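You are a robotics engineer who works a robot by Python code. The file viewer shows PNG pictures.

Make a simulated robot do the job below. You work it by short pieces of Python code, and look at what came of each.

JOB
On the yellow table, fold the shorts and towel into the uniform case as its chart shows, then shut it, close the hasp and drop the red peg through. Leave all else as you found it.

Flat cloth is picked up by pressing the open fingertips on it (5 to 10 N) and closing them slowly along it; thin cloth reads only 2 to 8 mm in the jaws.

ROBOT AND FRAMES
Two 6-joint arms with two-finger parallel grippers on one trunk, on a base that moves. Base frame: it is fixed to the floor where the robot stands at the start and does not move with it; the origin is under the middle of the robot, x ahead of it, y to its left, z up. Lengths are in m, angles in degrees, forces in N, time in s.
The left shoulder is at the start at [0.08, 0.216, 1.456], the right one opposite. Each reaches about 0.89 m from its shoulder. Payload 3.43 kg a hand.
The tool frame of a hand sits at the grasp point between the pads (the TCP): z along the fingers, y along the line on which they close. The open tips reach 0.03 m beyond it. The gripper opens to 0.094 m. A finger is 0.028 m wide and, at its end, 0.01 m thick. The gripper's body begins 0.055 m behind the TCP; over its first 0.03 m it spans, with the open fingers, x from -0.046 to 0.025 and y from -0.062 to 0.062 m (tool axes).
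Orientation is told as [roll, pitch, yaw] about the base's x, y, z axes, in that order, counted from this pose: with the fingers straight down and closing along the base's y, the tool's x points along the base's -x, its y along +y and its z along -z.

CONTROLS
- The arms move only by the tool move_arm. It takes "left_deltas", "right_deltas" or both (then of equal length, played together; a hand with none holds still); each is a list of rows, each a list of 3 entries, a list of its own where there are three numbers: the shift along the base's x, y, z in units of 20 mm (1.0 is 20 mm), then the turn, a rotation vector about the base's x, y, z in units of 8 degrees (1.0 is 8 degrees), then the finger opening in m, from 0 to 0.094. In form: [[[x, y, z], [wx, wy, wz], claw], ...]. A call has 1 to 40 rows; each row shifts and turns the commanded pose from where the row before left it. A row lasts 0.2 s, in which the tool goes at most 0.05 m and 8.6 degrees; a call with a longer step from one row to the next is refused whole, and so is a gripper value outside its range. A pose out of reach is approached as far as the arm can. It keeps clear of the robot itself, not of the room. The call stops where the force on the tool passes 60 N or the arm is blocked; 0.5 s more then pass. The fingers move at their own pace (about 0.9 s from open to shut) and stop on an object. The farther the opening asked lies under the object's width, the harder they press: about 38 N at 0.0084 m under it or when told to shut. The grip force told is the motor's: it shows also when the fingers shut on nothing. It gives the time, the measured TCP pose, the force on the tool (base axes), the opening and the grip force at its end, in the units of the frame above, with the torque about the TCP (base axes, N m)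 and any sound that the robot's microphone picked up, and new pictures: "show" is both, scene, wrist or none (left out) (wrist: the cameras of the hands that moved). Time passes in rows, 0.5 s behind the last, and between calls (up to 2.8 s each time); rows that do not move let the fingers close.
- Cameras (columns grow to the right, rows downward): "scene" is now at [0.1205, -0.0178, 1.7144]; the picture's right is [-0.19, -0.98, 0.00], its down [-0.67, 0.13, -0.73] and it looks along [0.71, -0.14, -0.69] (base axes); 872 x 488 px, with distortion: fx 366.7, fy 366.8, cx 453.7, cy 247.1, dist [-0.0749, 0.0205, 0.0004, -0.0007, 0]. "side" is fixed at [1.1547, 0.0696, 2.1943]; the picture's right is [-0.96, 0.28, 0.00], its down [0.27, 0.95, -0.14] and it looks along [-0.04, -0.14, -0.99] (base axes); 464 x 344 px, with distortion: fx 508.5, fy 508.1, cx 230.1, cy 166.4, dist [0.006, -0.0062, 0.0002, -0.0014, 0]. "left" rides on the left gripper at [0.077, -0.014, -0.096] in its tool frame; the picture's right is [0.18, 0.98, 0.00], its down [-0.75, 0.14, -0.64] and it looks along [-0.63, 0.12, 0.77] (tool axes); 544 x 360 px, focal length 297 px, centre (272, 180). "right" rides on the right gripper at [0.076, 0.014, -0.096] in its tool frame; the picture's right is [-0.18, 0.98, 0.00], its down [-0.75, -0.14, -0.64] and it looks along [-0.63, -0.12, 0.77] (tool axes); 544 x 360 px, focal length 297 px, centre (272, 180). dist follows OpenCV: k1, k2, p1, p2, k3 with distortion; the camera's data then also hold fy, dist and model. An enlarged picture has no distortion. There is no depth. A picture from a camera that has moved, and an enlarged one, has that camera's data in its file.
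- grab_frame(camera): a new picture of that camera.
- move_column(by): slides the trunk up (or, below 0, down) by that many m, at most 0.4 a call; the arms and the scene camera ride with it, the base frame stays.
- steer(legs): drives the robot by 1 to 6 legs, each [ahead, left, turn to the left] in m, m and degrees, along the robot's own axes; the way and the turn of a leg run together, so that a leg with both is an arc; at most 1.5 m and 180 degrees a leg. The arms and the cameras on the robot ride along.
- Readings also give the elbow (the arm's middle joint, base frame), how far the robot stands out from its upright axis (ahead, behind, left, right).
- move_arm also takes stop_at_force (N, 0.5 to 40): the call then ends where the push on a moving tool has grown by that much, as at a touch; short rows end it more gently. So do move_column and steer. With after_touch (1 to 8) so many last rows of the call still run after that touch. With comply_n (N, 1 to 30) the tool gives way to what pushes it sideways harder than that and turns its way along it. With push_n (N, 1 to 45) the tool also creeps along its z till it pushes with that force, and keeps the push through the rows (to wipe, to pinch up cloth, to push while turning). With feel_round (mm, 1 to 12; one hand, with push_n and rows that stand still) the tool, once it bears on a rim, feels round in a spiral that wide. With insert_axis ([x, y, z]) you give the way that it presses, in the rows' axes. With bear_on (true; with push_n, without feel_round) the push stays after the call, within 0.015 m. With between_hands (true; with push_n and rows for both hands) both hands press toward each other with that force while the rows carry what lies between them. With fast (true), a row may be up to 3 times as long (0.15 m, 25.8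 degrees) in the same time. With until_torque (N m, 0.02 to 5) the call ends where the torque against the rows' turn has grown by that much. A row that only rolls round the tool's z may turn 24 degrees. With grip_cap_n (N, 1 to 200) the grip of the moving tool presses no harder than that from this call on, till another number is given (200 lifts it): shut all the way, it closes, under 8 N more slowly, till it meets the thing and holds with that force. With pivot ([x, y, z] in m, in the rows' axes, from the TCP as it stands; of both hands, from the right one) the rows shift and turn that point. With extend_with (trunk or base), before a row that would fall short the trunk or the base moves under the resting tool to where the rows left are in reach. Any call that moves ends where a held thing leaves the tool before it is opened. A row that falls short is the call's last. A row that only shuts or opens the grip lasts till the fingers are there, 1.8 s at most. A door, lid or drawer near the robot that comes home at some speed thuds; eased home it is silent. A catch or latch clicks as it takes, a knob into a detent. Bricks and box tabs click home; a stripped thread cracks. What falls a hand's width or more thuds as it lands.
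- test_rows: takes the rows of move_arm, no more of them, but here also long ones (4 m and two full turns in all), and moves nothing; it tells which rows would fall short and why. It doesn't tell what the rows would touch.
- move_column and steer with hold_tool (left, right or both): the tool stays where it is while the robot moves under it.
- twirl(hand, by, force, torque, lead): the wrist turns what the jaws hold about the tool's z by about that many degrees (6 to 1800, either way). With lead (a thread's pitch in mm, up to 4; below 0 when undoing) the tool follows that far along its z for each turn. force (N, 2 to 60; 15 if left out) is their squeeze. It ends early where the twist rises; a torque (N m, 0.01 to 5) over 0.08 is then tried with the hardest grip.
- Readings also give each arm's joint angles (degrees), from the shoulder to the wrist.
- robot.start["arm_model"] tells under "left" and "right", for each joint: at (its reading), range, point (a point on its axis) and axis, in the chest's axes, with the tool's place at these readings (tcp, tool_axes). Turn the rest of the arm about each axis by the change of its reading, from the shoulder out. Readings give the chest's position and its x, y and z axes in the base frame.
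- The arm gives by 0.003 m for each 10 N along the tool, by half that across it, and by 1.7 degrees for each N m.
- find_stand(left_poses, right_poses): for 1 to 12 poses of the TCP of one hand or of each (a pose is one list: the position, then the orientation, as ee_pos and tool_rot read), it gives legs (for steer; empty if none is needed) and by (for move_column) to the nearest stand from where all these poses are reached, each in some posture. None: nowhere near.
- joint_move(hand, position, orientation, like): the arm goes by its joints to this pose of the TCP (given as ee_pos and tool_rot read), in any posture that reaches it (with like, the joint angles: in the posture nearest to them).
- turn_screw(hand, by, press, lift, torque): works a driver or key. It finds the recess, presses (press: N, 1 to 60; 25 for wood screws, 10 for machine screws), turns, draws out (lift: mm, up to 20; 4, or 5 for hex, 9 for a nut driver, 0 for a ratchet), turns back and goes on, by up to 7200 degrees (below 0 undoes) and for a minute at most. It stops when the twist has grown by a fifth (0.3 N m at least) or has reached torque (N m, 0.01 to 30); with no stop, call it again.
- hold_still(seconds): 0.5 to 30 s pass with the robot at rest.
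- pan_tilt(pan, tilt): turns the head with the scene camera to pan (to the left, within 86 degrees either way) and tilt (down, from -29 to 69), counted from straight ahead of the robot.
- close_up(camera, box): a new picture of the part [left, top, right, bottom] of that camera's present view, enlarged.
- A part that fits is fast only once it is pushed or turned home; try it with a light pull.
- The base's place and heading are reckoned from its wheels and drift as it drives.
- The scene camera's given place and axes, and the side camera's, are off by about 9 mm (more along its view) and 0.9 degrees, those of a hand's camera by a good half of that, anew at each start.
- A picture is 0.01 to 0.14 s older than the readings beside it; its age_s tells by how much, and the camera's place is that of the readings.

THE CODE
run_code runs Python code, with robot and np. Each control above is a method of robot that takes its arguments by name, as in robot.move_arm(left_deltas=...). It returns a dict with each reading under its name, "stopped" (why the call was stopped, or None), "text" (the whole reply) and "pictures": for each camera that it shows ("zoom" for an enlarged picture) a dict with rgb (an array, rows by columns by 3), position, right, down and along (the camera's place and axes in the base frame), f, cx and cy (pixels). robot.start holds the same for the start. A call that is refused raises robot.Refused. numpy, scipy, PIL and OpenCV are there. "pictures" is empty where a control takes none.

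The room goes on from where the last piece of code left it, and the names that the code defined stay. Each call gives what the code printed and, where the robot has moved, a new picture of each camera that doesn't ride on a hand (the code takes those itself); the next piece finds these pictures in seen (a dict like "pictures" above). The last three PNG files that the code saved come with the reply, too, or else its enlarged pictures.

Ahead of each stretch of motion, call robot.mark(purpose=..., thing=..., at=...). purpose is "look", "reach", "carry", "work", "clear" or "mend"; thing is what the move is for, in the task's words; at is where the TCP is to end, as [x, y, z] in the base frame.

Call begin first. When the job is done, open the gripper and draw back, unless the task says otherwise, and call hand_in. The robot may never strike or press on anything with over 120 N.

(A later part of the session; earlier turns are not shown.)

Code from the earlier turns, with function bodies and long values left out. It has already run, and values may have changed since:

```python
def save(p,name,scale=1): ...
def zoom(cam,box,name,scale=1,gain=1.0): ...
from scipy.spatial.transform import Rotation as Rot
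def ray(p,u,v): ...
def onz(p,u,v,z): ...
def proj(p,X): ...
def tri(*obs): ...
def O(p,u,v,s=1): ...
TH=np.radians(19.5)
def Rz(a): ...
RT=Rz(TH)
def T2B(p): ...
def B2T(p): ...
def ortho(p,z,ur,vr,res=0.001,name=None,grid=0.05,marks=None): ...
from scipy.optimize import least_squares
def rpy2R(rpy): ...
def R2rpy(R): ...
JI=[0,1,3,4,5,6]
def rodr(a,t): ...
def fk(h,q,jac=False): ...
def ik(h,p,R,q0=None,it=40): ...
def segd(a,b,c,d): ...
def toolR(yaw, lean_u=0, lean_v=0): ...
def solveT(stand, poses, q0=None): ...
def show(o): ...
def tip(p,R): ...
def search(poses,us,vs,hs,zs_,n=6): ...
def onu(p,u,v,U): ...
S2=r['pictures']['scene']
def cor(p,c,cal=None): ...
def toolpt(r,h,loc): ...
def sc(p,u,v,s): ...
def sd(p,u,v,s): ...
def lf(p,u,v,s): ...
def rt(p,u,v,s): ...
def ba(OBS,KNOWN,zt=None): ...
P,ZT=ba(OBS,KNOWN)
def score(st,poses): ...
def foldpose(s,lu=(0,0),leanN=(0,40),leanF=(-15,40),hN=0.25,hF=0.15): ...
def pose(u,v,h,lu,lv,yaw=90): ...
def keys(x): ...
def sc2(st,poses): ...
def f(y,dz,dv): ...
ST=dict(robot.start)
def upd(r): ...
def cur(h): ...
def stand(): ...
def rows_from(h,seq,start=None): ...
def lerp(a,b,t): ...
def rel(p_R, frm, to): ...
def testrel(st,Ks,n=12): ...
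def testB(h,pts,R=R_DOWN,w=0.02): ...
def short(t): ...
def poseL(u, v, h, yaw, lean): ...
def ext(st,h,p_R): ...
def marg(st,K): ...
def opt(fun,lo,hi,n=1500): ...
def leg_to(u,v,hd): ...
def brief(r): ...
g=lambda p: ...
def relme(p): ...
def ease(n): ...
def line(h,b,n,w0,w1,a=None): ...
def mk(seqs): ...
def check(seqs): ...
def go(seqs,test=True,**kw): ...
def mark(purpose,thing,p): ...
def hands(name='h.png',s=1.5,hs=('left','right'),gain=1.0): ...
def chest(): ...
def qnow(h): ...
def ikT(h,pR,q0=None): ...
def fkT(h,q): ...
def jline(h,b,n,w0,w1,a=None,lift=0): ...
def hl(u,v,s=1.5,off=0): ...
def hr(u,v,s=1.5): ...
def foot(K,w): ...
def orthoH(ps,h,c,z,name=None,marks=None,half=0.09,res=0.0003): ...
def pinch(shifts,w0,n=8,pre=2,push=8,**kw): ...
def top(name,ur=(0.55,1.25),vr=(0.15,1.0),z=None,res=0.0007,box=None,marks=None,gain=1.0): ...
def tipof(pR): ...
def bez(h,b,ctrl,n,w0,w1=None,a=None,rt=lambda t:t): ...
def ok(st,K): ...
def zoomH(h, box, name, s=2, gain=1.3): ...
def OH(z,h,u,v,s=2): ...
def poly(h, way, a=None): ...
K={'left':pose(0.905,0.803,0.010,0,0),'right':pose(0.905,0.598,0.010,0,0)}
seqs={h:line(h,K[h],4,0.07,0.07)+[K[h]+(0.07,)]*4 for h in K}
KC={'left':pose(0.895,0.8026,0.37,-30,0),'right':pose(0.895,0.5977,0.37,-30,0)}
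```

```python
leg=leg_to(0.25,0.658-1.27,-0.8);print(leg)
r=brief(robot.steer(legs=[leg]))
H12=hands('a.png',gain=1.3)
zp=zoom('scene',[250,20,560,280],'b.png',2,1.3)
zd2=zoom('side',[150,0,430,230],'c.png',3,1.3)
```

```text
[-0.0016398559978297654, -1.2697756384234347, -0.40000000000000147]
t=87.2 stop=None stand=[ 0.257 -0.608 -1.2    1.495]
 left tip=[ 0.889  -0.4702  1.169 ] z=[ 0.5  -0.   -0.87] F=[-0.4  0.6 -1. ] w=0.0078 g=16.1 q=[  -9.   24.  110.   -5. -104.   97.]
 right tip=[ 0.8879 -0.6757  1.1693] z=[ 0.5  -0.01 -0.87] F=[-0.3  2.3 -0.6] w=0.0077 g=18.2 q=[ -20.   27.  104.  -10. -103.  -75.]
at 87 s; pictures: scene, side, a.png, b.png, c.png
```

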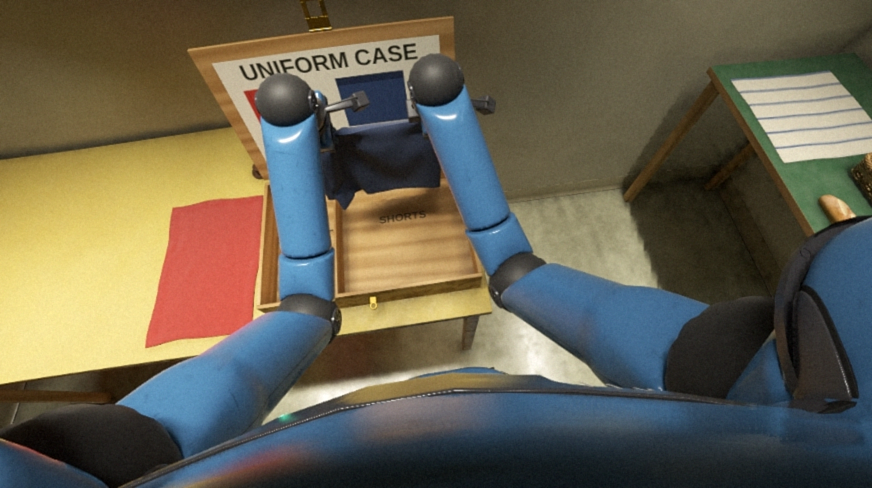

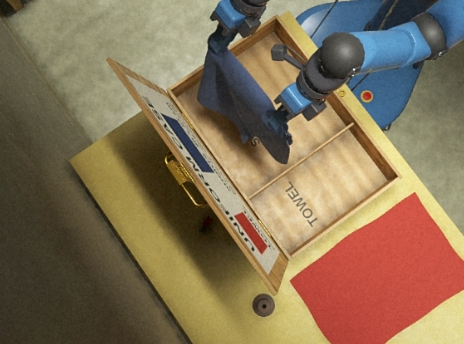

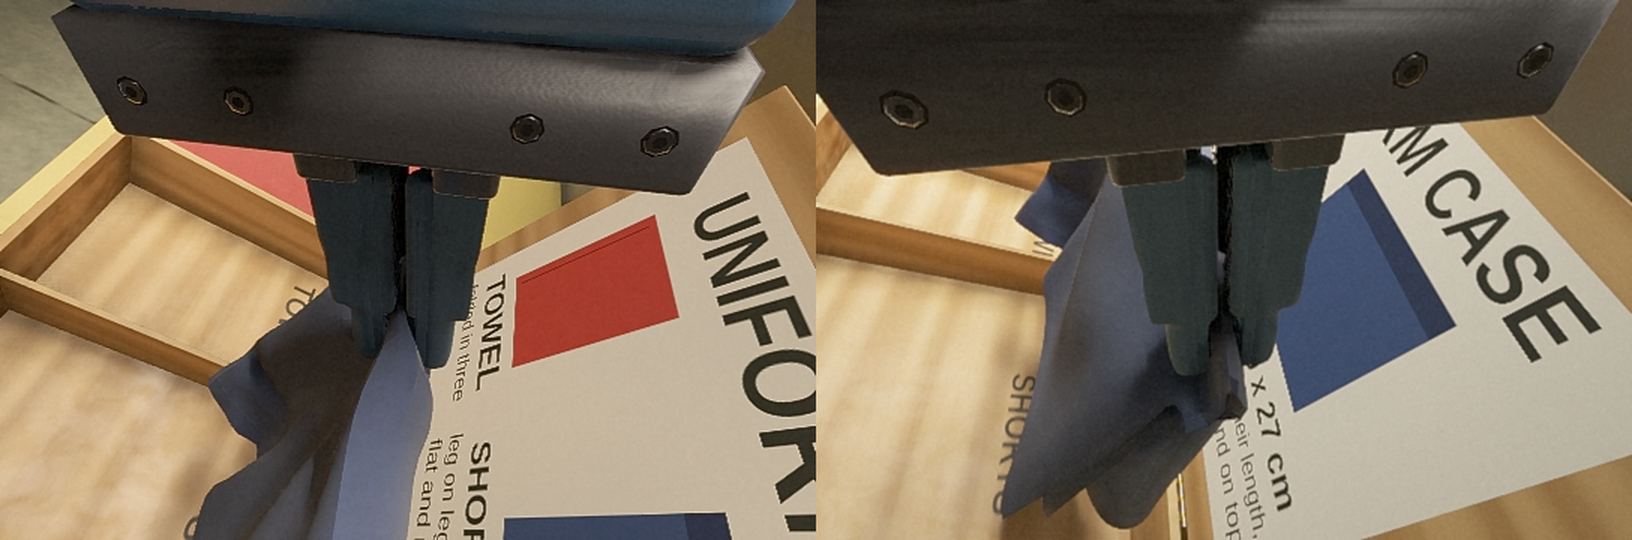

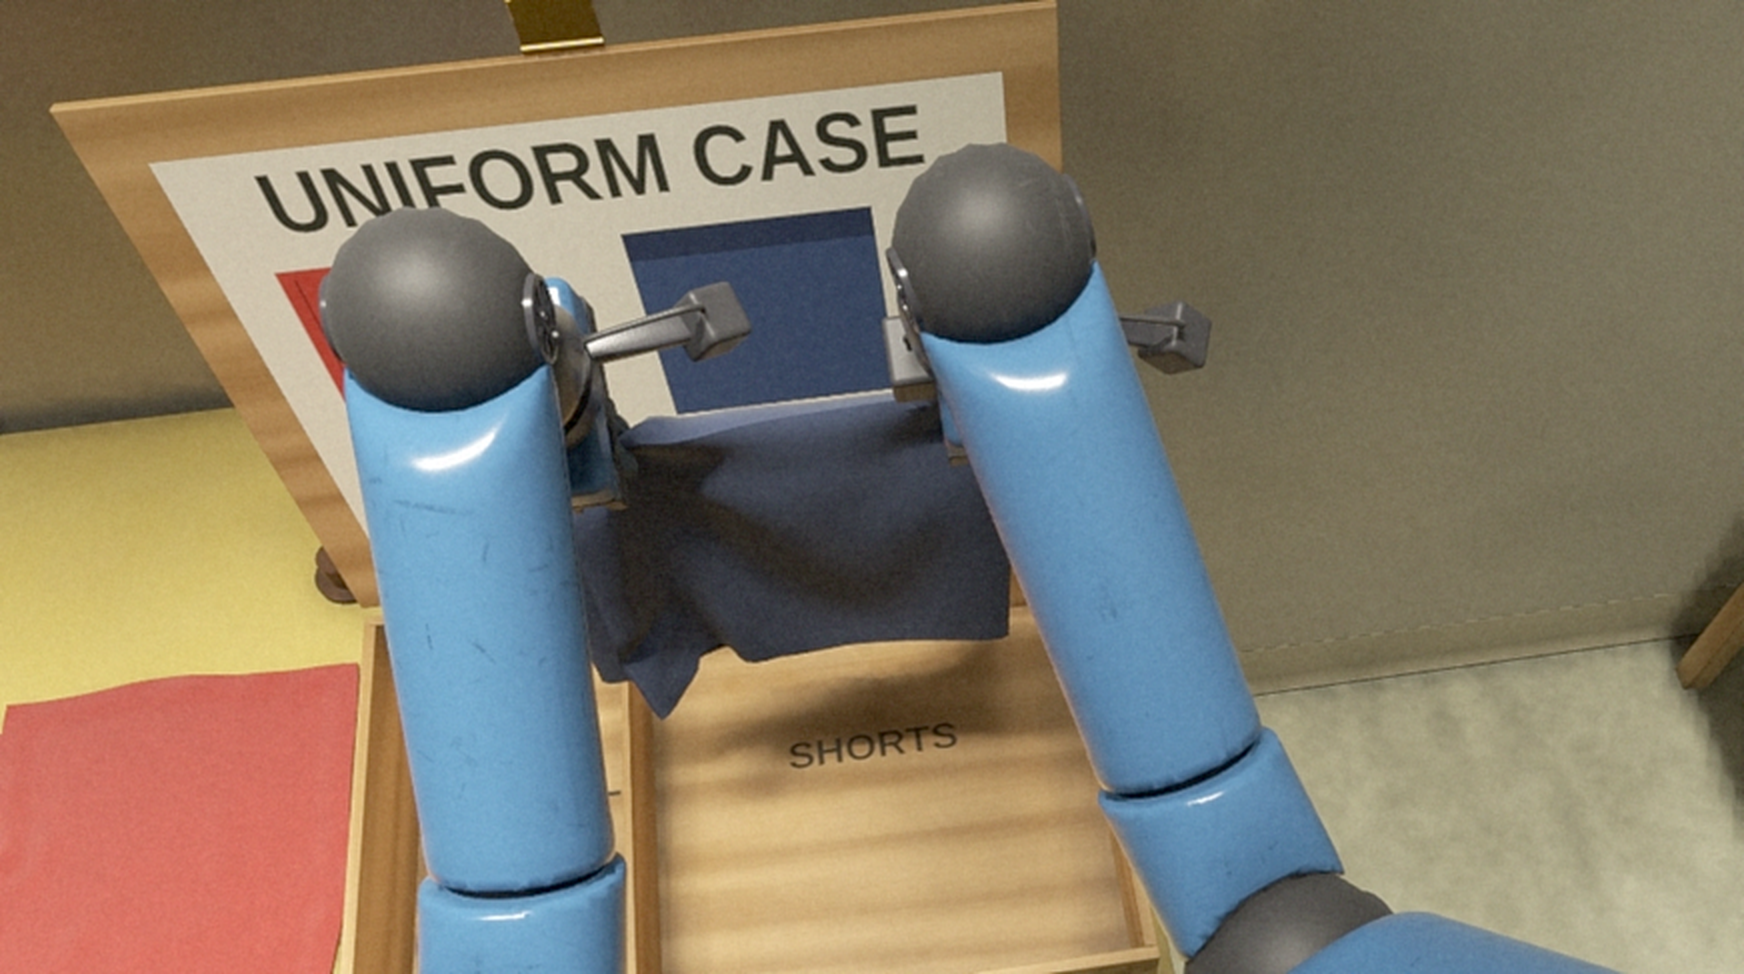

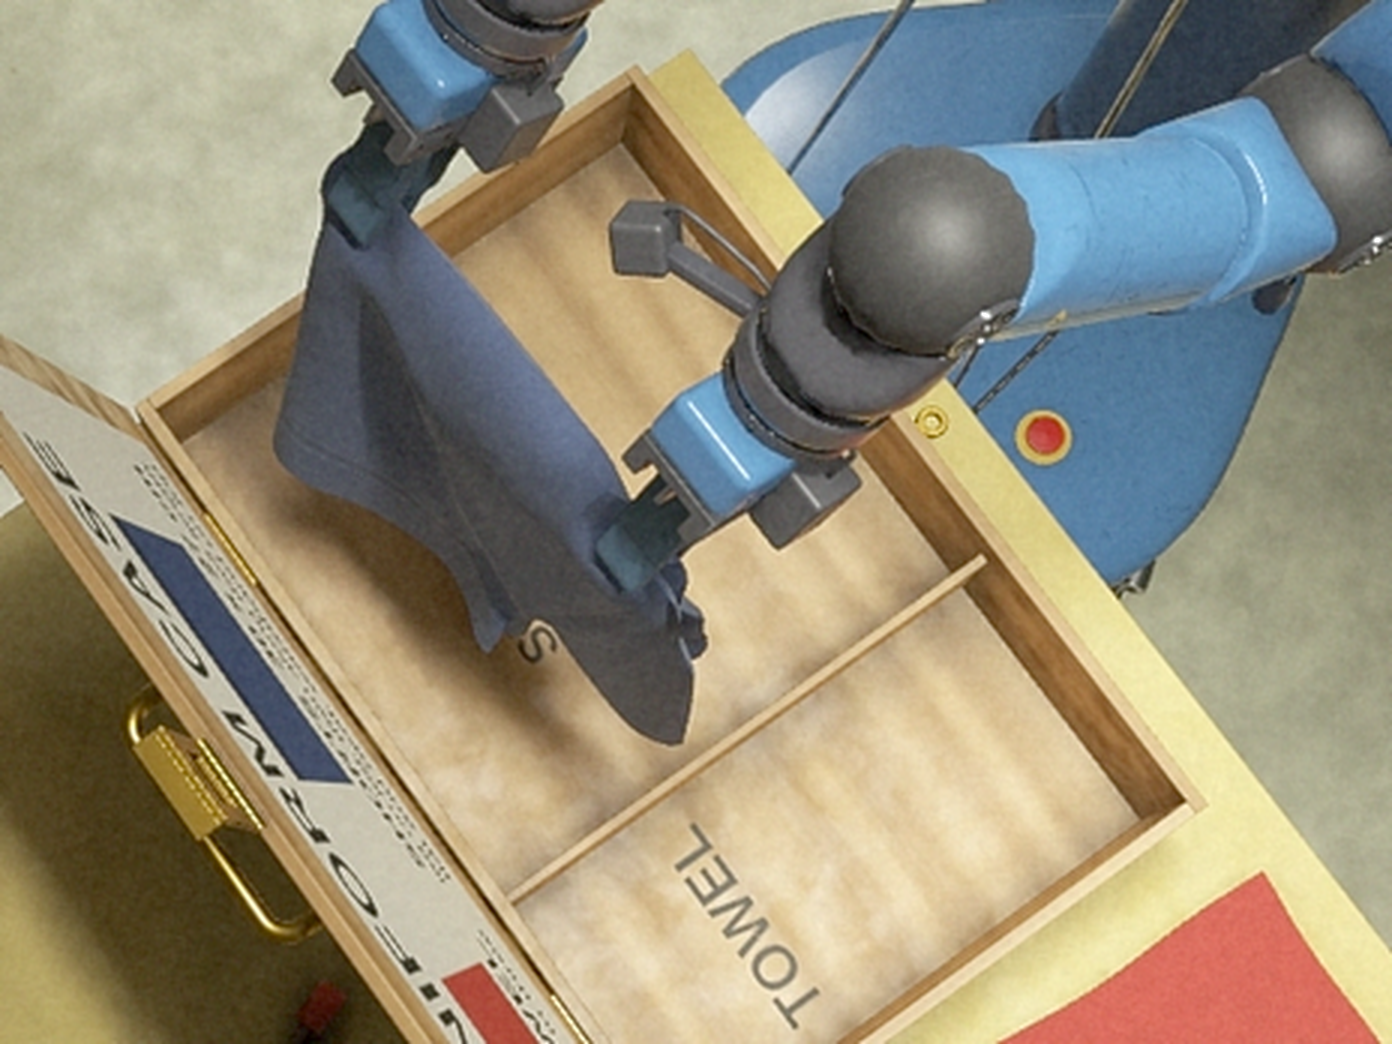

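```python
RT0=Rz(np.radians(19.0));OFF=np.zeros(3)
PT={k:RT0.T@v for k,v in P.items()}
for k in ['rim_FL','rim_FR','rim_BL','rim_BR','bot_FL','bot_FR','floor_BR','div_B','staple','table_FR','towel_BR','towel_FR','lid_TR','stand']: print(k,PT[k])
def T2B(p): return RT@np.array(p,float)+OFF
def B2T(p): return RT.T@(np.array(p,float)-OFF)
_cor=cor
def cor(p,c,cal=None):
    q=_cor(p,c,cal)
    if c=='side':
        M=RT@RT0.T;q['position']=M@q['position']+OFF
        for k in ('right','down','along'): q[k]=M@q[k]
    return q
_ortho=ortho
def ortho(p,*a,**k):
    q=dict(p);q['position']=p['position']-OFF;return _ortho(q,*a,**k)
def brief(r):
    upd(r);s='t=%.1f stop=%s stand=%s'%(r['t'],r['stopped'],np.round(stand(),3))
    for h in ('left','right'):
        p,R=cur(h)
        s+='\n %s tip=%s z=%s F=%s w=%.4f g=%.1f q=%s'%(h,np.round(p+0.03*R[:,2],4),np.round(R[:,2],2),np.round(RT.T@np.array(ST[h+'_contact_force']),1),ST[h+'_gripper_width'],ST[h+'_finger_force'],np.round(np.array(ST[h+'_joint angles'])[JI]))
    ex={k:v for k,v in r.items() if k not in robot.start and k!='text' and 'allow a turn' not in k}
    print(s,ex if ex else '')
    return r
def localize(obs):
    global RT,OFF,TH
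    def res(x):
        out=[]
        for (p,u,v),X in obs:
            o,d=ray(p,u,v);w=Rz(x[2])@X+[x[0],x[1],0]-o;out.append(np.cross(d,w))
        return np.concatenate(out)
    s=least_squares(res,[0,0,TH]);x=s.x
    RT=Rz(x[2]);OFF=np.array([x[0],x[1],0]);TH=x[2]
    print('frame',x[:2],np.degrees(x[2]),'res mm',np.round(np.linalg.norm(s.fun.reshape(-1,3),axis=1)*1000,1))
zq=zoom('scene',[130,170,520,370],'a.png',2,1.2)
zq2=zoom('scene',[330,260,510,330],'b.png',2,1.2)
```

```text
rim_FL [ 0.6584 -0.1868  0.8902]
rim_FR [ 0.6581 -0.7338  0.8905]
rim_BL [ 1.0175 -0.1875  0.8907]
rim_BR [ 1.0179 -0.733   0.8906]
bot_FL [ 0.6585 -0.1867  0.7979]
bot_FR [ 0.6561 -0.7342  0.798 ]
floor_BR [ 1.0029 -0.7221  0.8104]
div_B [ 1.0066 -0.3747  0.8732]
staple [ 0.6352 -0.4604  0.8547]
table_FR [ 0.5879 -0.7519  0.7972]
towel_BR [ 1.046  -0.1352  0.7983]
towel_FR [ 0.6238 -0.1269  0.7987]
lid_TR [ 1.1018 -0.7347  1.2497]
stand [ 1.1402 -0.1258  0.822 ]
at 87 s; pictures: a.png, b.png
```

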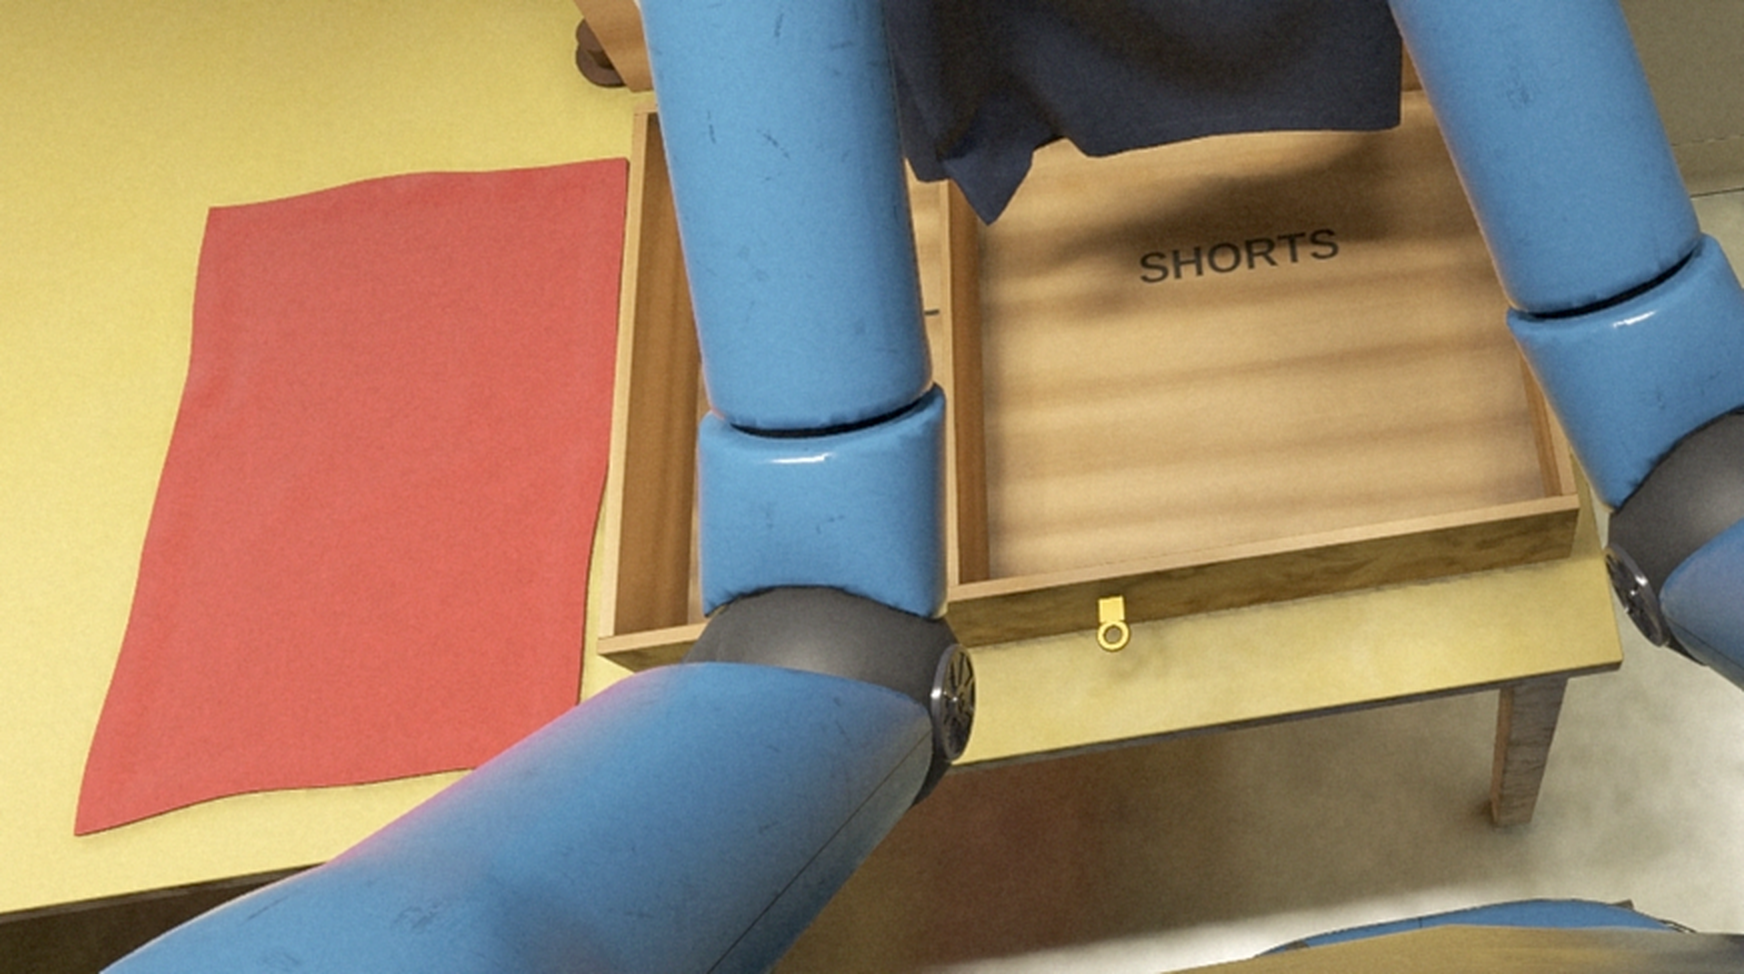

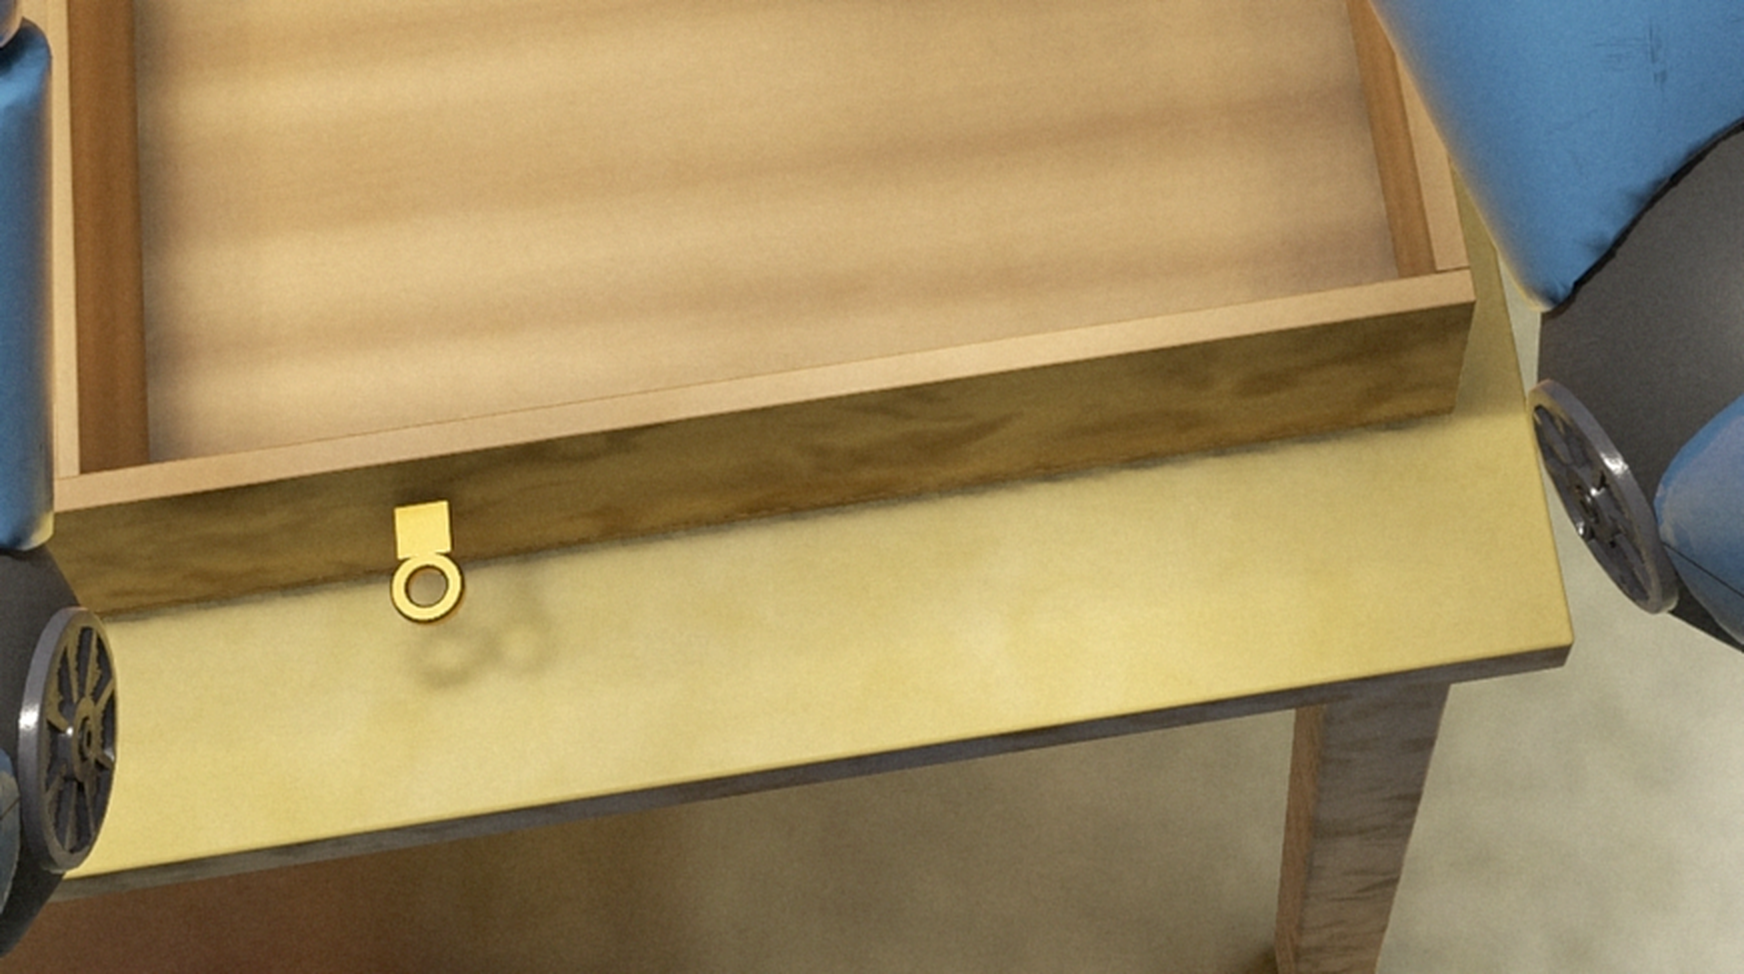

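```python
q=cor(zq,'scene');q2=cor(zq2,'scene')
localize([(O(q,597,653,2),PT['rim_FL']),(O(q,634,112,2),PT['rim_BL']),(O(q,627,158,2),PT['towel_BR']),(O(q2,1475,301,2),PT['rim_FR']),(O(q2,1451,413,2),PT['bot_FR']),(O(q2,427,588,2),PT['staple']),(O(q2,1573,643,2),PT['table_FR'])])
print(stand());print([tipof(cur(h)) for h in ('left','right')])
zpc=cor(zp,'scene')
for nm,o in [('hem outer',(O(zpc,664,719,2),(cor(H12['left'],'left'),*hl(209,384)),(cor(H12['right'],'right'),*hr(1015,219)))),
  ('hem inner',(O(zpc,1008,637,2),(cor(H12['right'],'right'),*hr(1001,517)))),
  ('waist crease',(O(cor(zd2,'side'),283,467,3),(cor(H12['right'],'right'),*hr(1122,528))))]:
    X,e=tri(*o);print(nm,B2T(X),e)
print('waist outer (z .93)',B2T(onz(cor(zd2,'side'),488/3,652/3,0.935)))
_=zoom('side',[190,70,310,175],'a.png',2.5,1.6)
_=zoom('scene',[315,140,400,215],'b.png',1.5,1.8)
_=zoomH('left',[110,180,300,360],'c.png',2,1.6)
```

```text
frame [0.     0.0035] 18.266597462038373 res mm [0.9 2.6 2.  1.  1.5 0.7 1.9]
(np.float64(0.26888906511626914), np.float64(-0.605611628059638), np.float64(0.03340253796162784), 1.4954)
[array([ 0.8978, -0.4543,  1.169 ]), array([ 0.9011, -0.6597,  1.1693])]
hem outer [ 0.8486 -0.428   0.9688] [0.0007, 0.0004, 0.001]
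hem inner [ 0.8701 -0.6644  0.9757] [0.0016, 0.0016]
waist crease [ 0.9706 -0.6557  0.8869] [0.0009, 0.0009]
waist outer (z .93) [ 0.9437 -0.4889  0.935 ]
at 87 s; pictures: a.png, b.png, c.png
```

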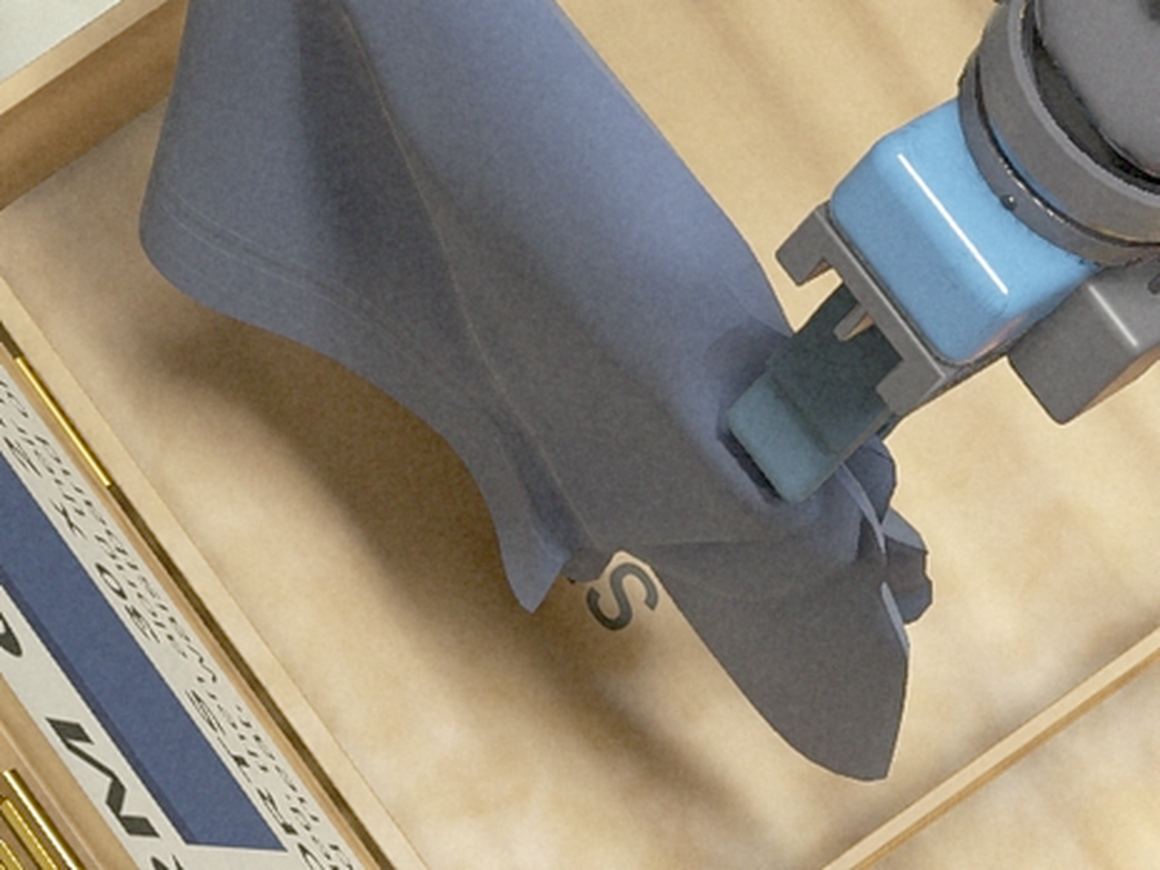

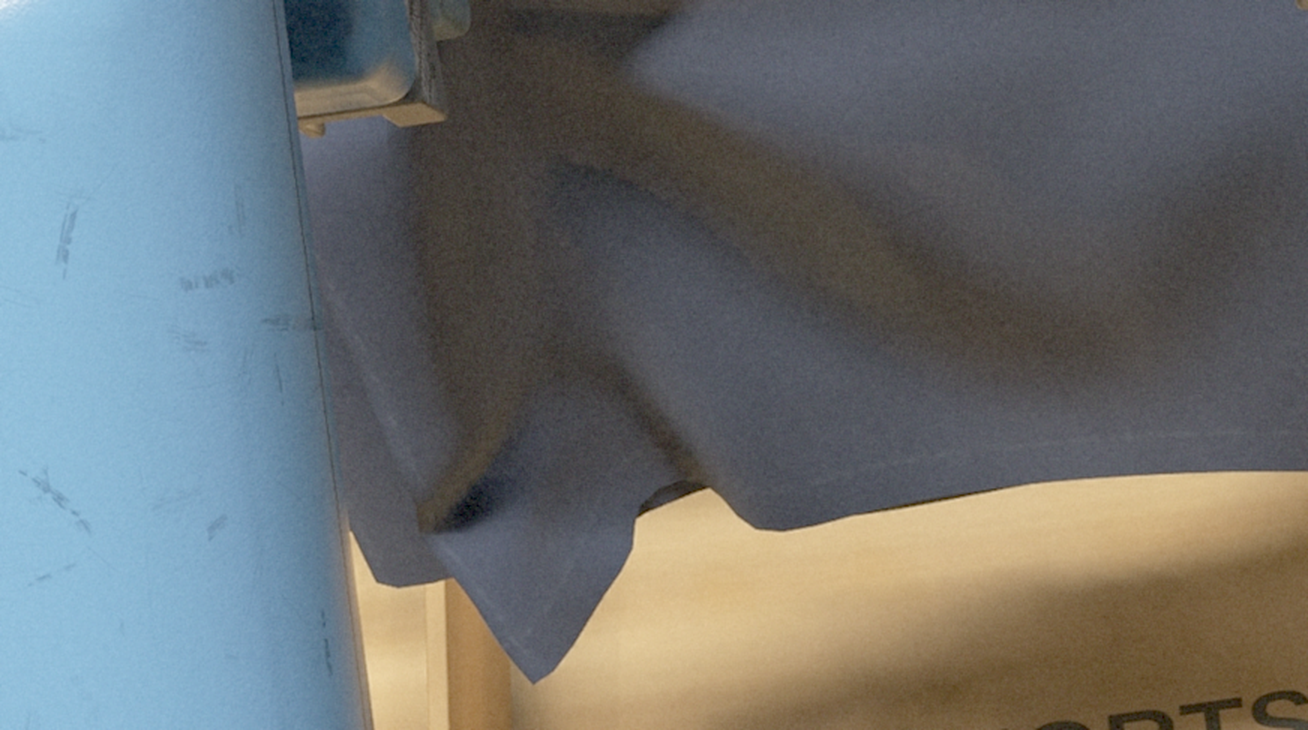

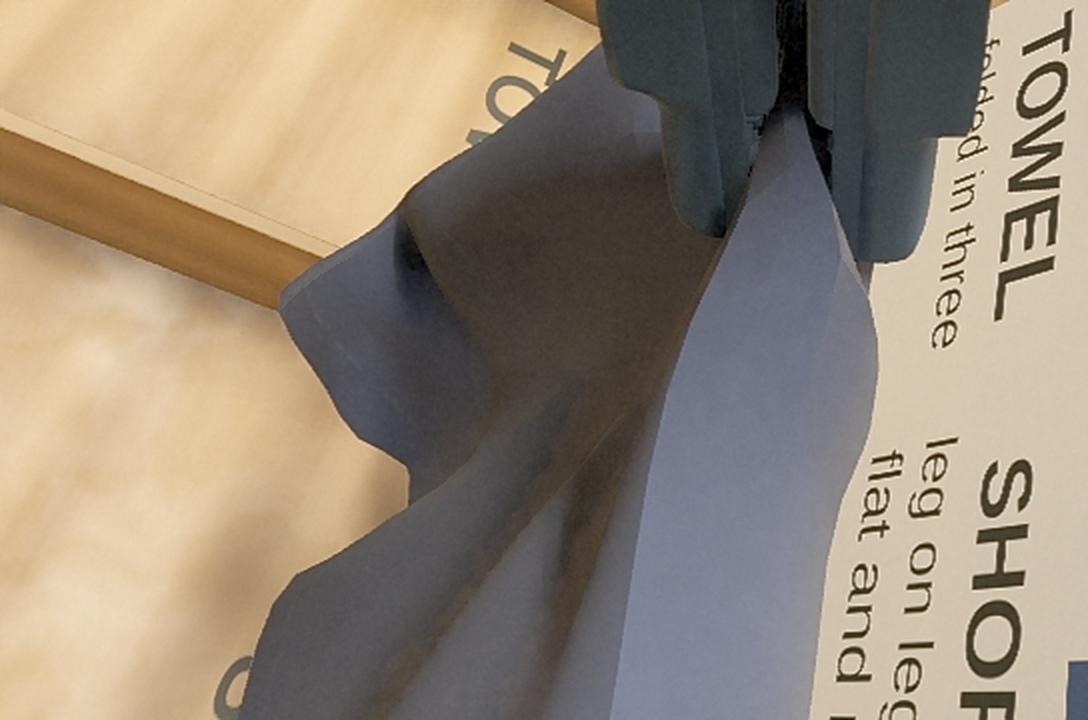

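```python
from scipy.interpolate import PchipInterpolator
def spline(h,way,a=None,w0=None):
    # way: list of (pose,nrows,w); smooth through the way points
    a=a or cur(h);ts=np.cumsum([0]+[n for _,n,_ in way]);ps=[a]+[b for b,_,_ in way]
    ws=[ST[h+'_gripper_width'] if w0 is None else w0]+[w for _,_,w in way]
    X=np.array([np.r_[tipof(p),Rot.from_matrix(p[1]@a[1].T).as_rotvec()] for p in ps]);f=PchipInterpolator(ts,X);out=[]
    for t in range(1,ts[-1]+1):
        x=f(t);R=Rot.from_rotvec(x[3:]).as_matrix()@a[1];out.append((x[:3]-0.03*R[:,2],R,float(np.interp(t,ts,ws))))
    return out
def pz(u,v,z,lu,lv=0,yaw=90): return pose(u,v,z-ZT,lu,lv,yaw)
def both(way,sp=0.205):
    return {'left':spline('left',[(pz(u,v,z,l),n,w) for u,v,z,l,n,w in way],w0=0),'right':spline('right',[(pz(u,v-sp,z,l),n,w) for u,v,z,l,n,w in way],w0=0)}
seqs=both([(0.962,-0.458,1.08,-22,7,0),(0.948,-0.46,1.008,-20,5,0),(0.895,-0.47,0.985,-22,4,0)])
mark('carry','shorts',pz(0.735,-0.679,0.845,-20)[0])
r=go(seqs)
H13=hands('a.png',gain=1.3)
zp=zoom('scene',[290,110,520,300],'b.png',2,1.5)
zd2=zoom('side',[160,30,350,200],'c.png',3,1.4)
```

```text
t=91.6 stop=None stand=[ 0.269 -0.606  0.033  1.495]
 left tip=[ 0.8943 -0.4707  0.9852] z=[ 0.37 -0.   -0.93] F=[-0.4  1.7  0.4] w=0.0078 g=16.1 q=[-10.  18.  86.  -4. -82. 100.]
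 right tip=[ 0.8943 -0.6744  0.985 ] z=[ 0.38  0.   -0.93] F=[-1.8  1.4 -2.1] w=0.0077 g=19.0 q=[-18.  20.  82.  -7. -82. -72.]
at 92 s; pictures: scene, side, a.png, b.png, c.png
```

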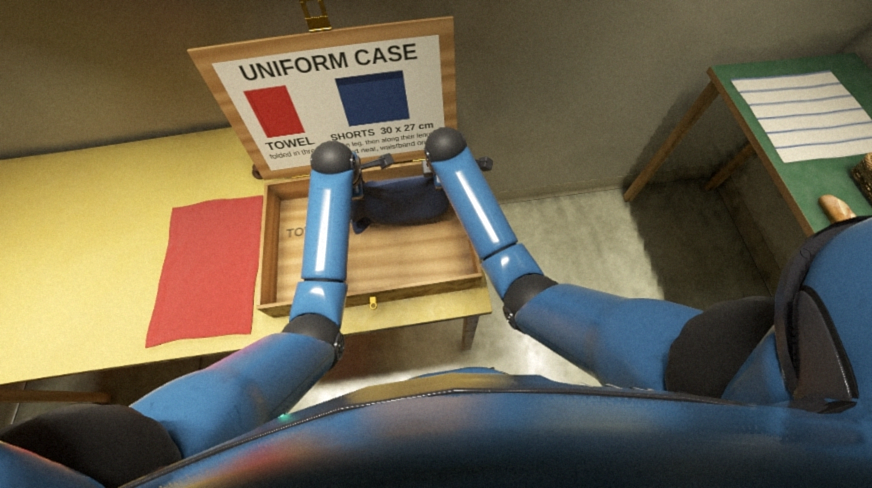

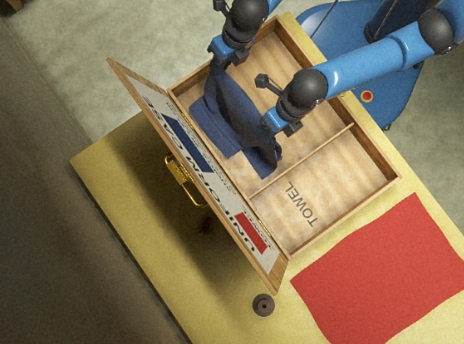

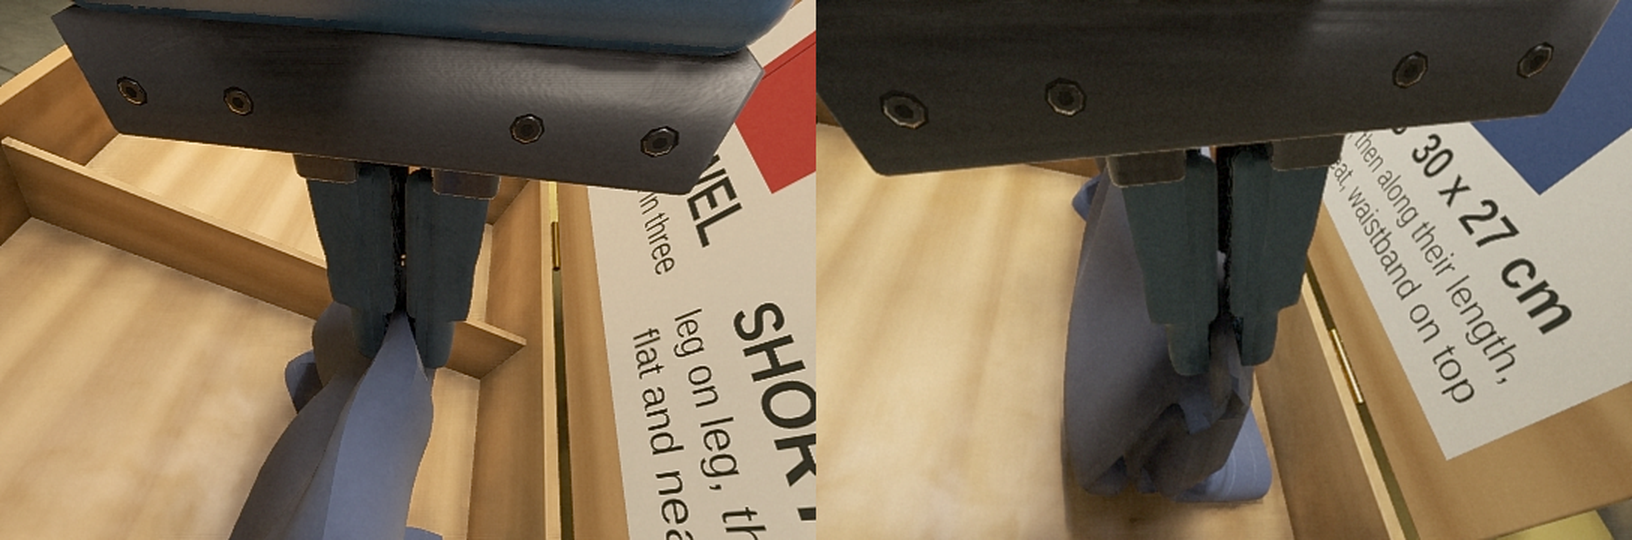

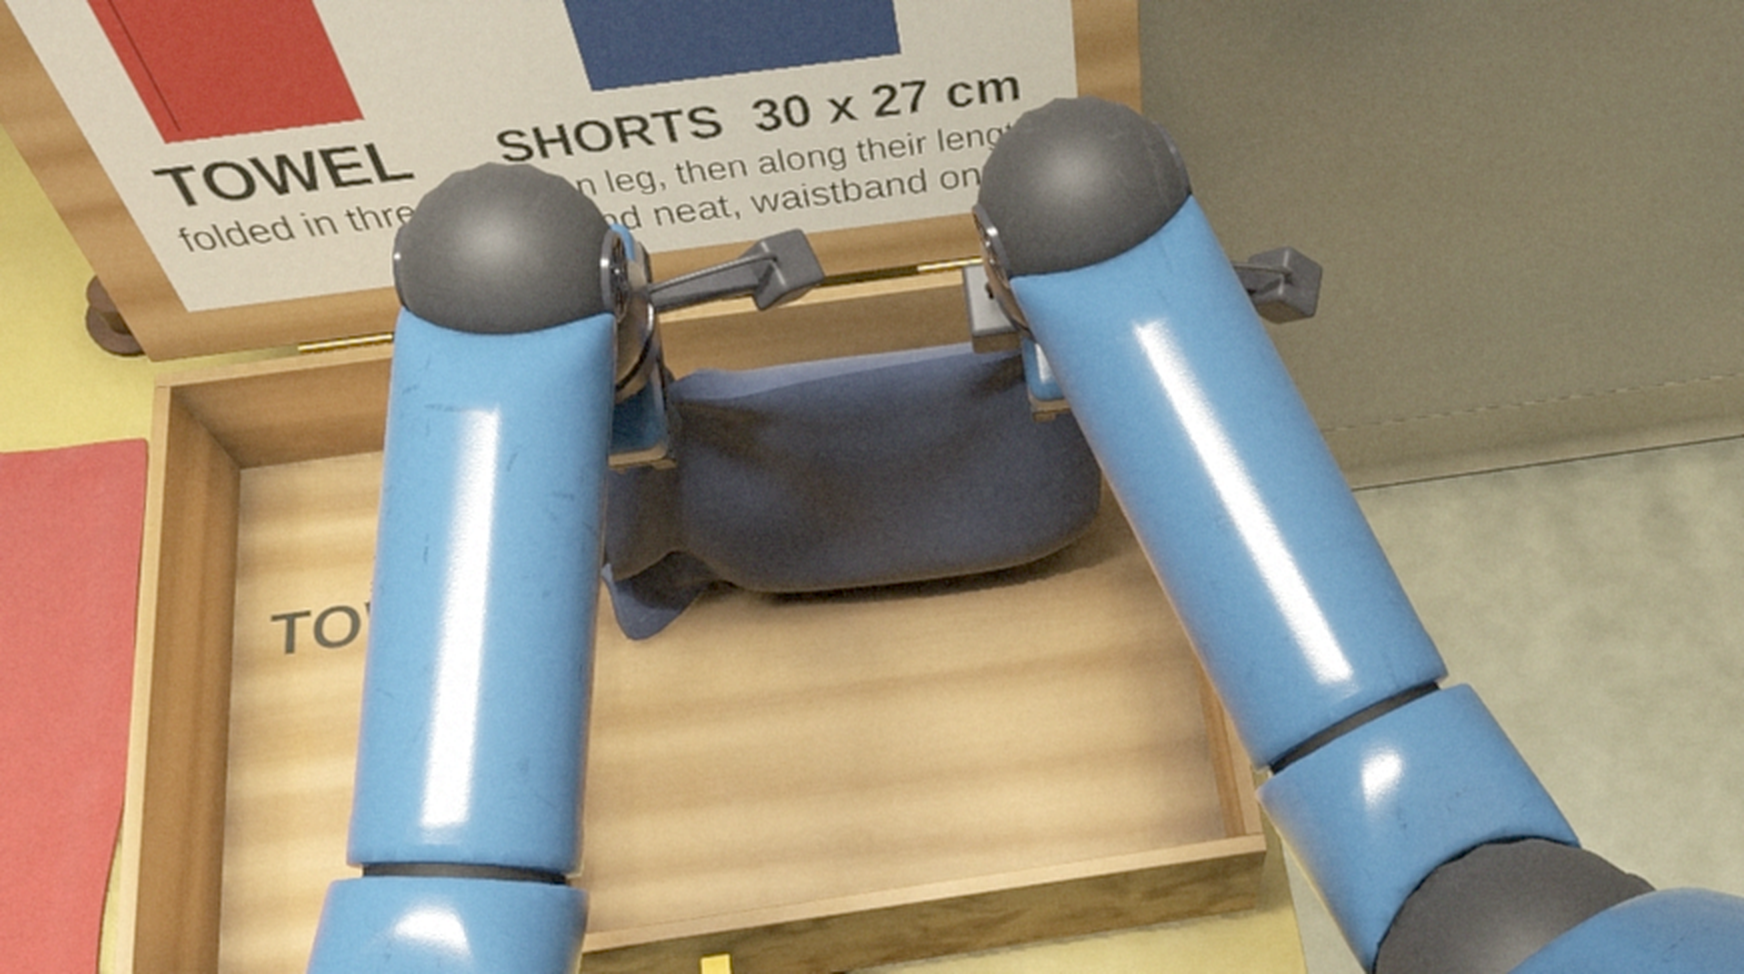

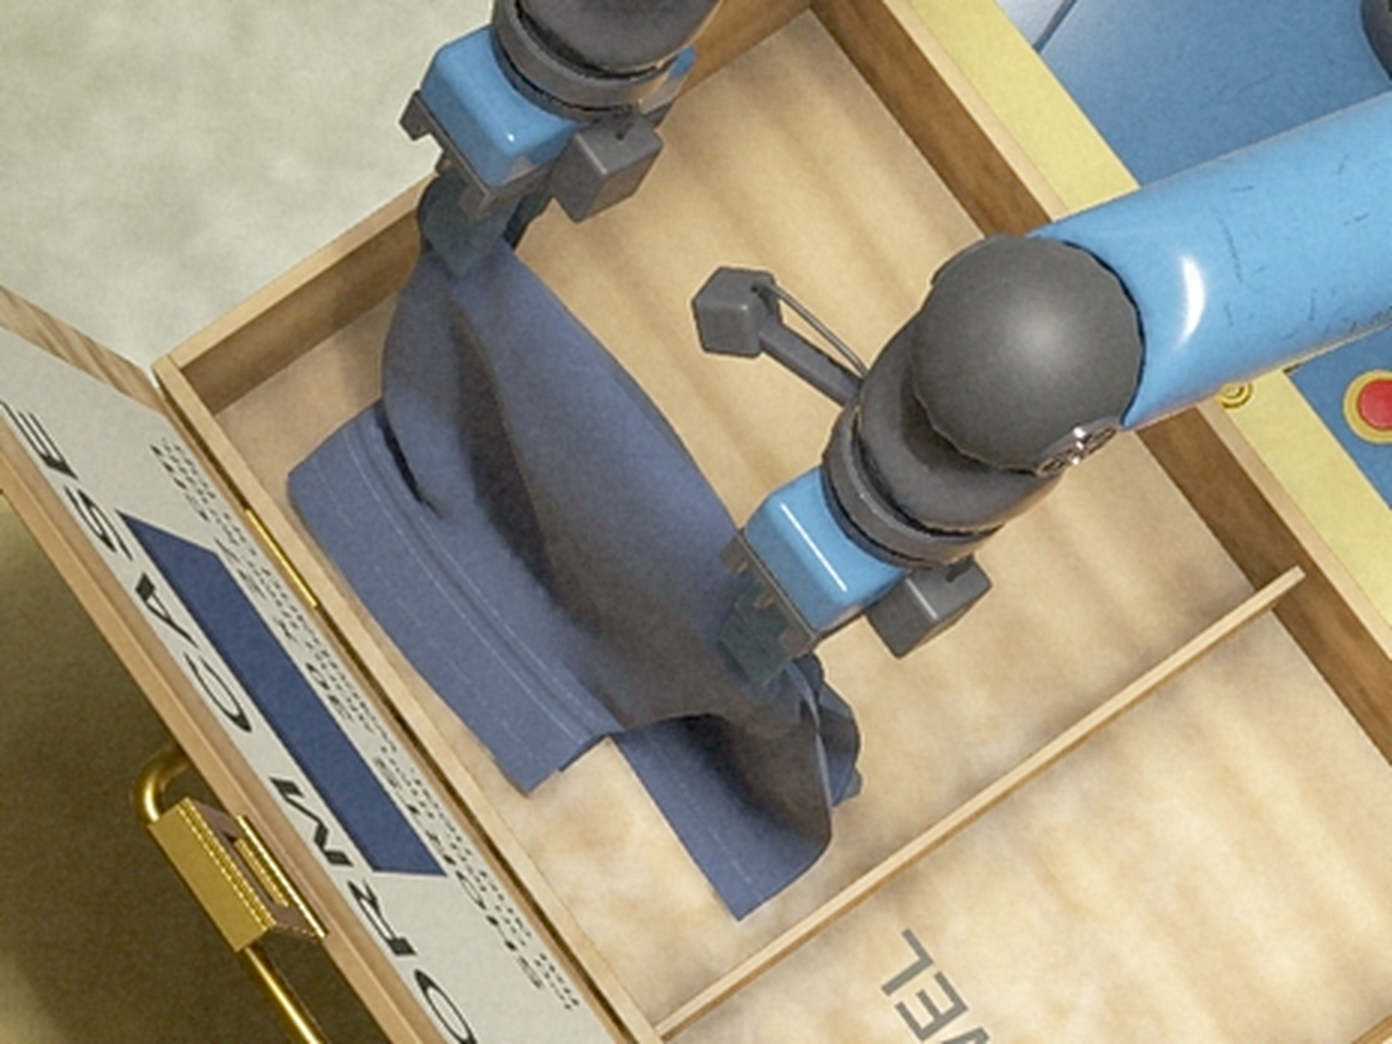

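```python
seqs=both([(0.832,-0.482,0.975,-24,7,0)],sp=0.204)
r=go(seqs)
H13=hands('a.png',gain=1.3)
zp=zoom('scene',[320,160,480,280],'b.png',2,1.6)
zd2=zoom('side',[180,50,330,190],'c.png',3,1.4)
```

```text
t=93.8 stop=None stand=[ 0.269 -0.606  0.033  1.495]
 left tip=[ 0.8321 -0.4825  0.9755] z=[ 0.41  0.   -0.91] F=[0.6 1.  0.1] w=0.0078 g=16.3 q=[-14.   7.  98.  -6. -82. 103.]
 right tip=[ 0.8318 -0.6862  0.9742] z=[ 0.41  0.   -0.91] F=[-0.8  2.6 -0.5] w=0.0077 g=18.1 q=[-19.   9.  96.  -8. -82. -71.]
at 94 s; pictures: scene, side, a.png, b.png, c.png
```

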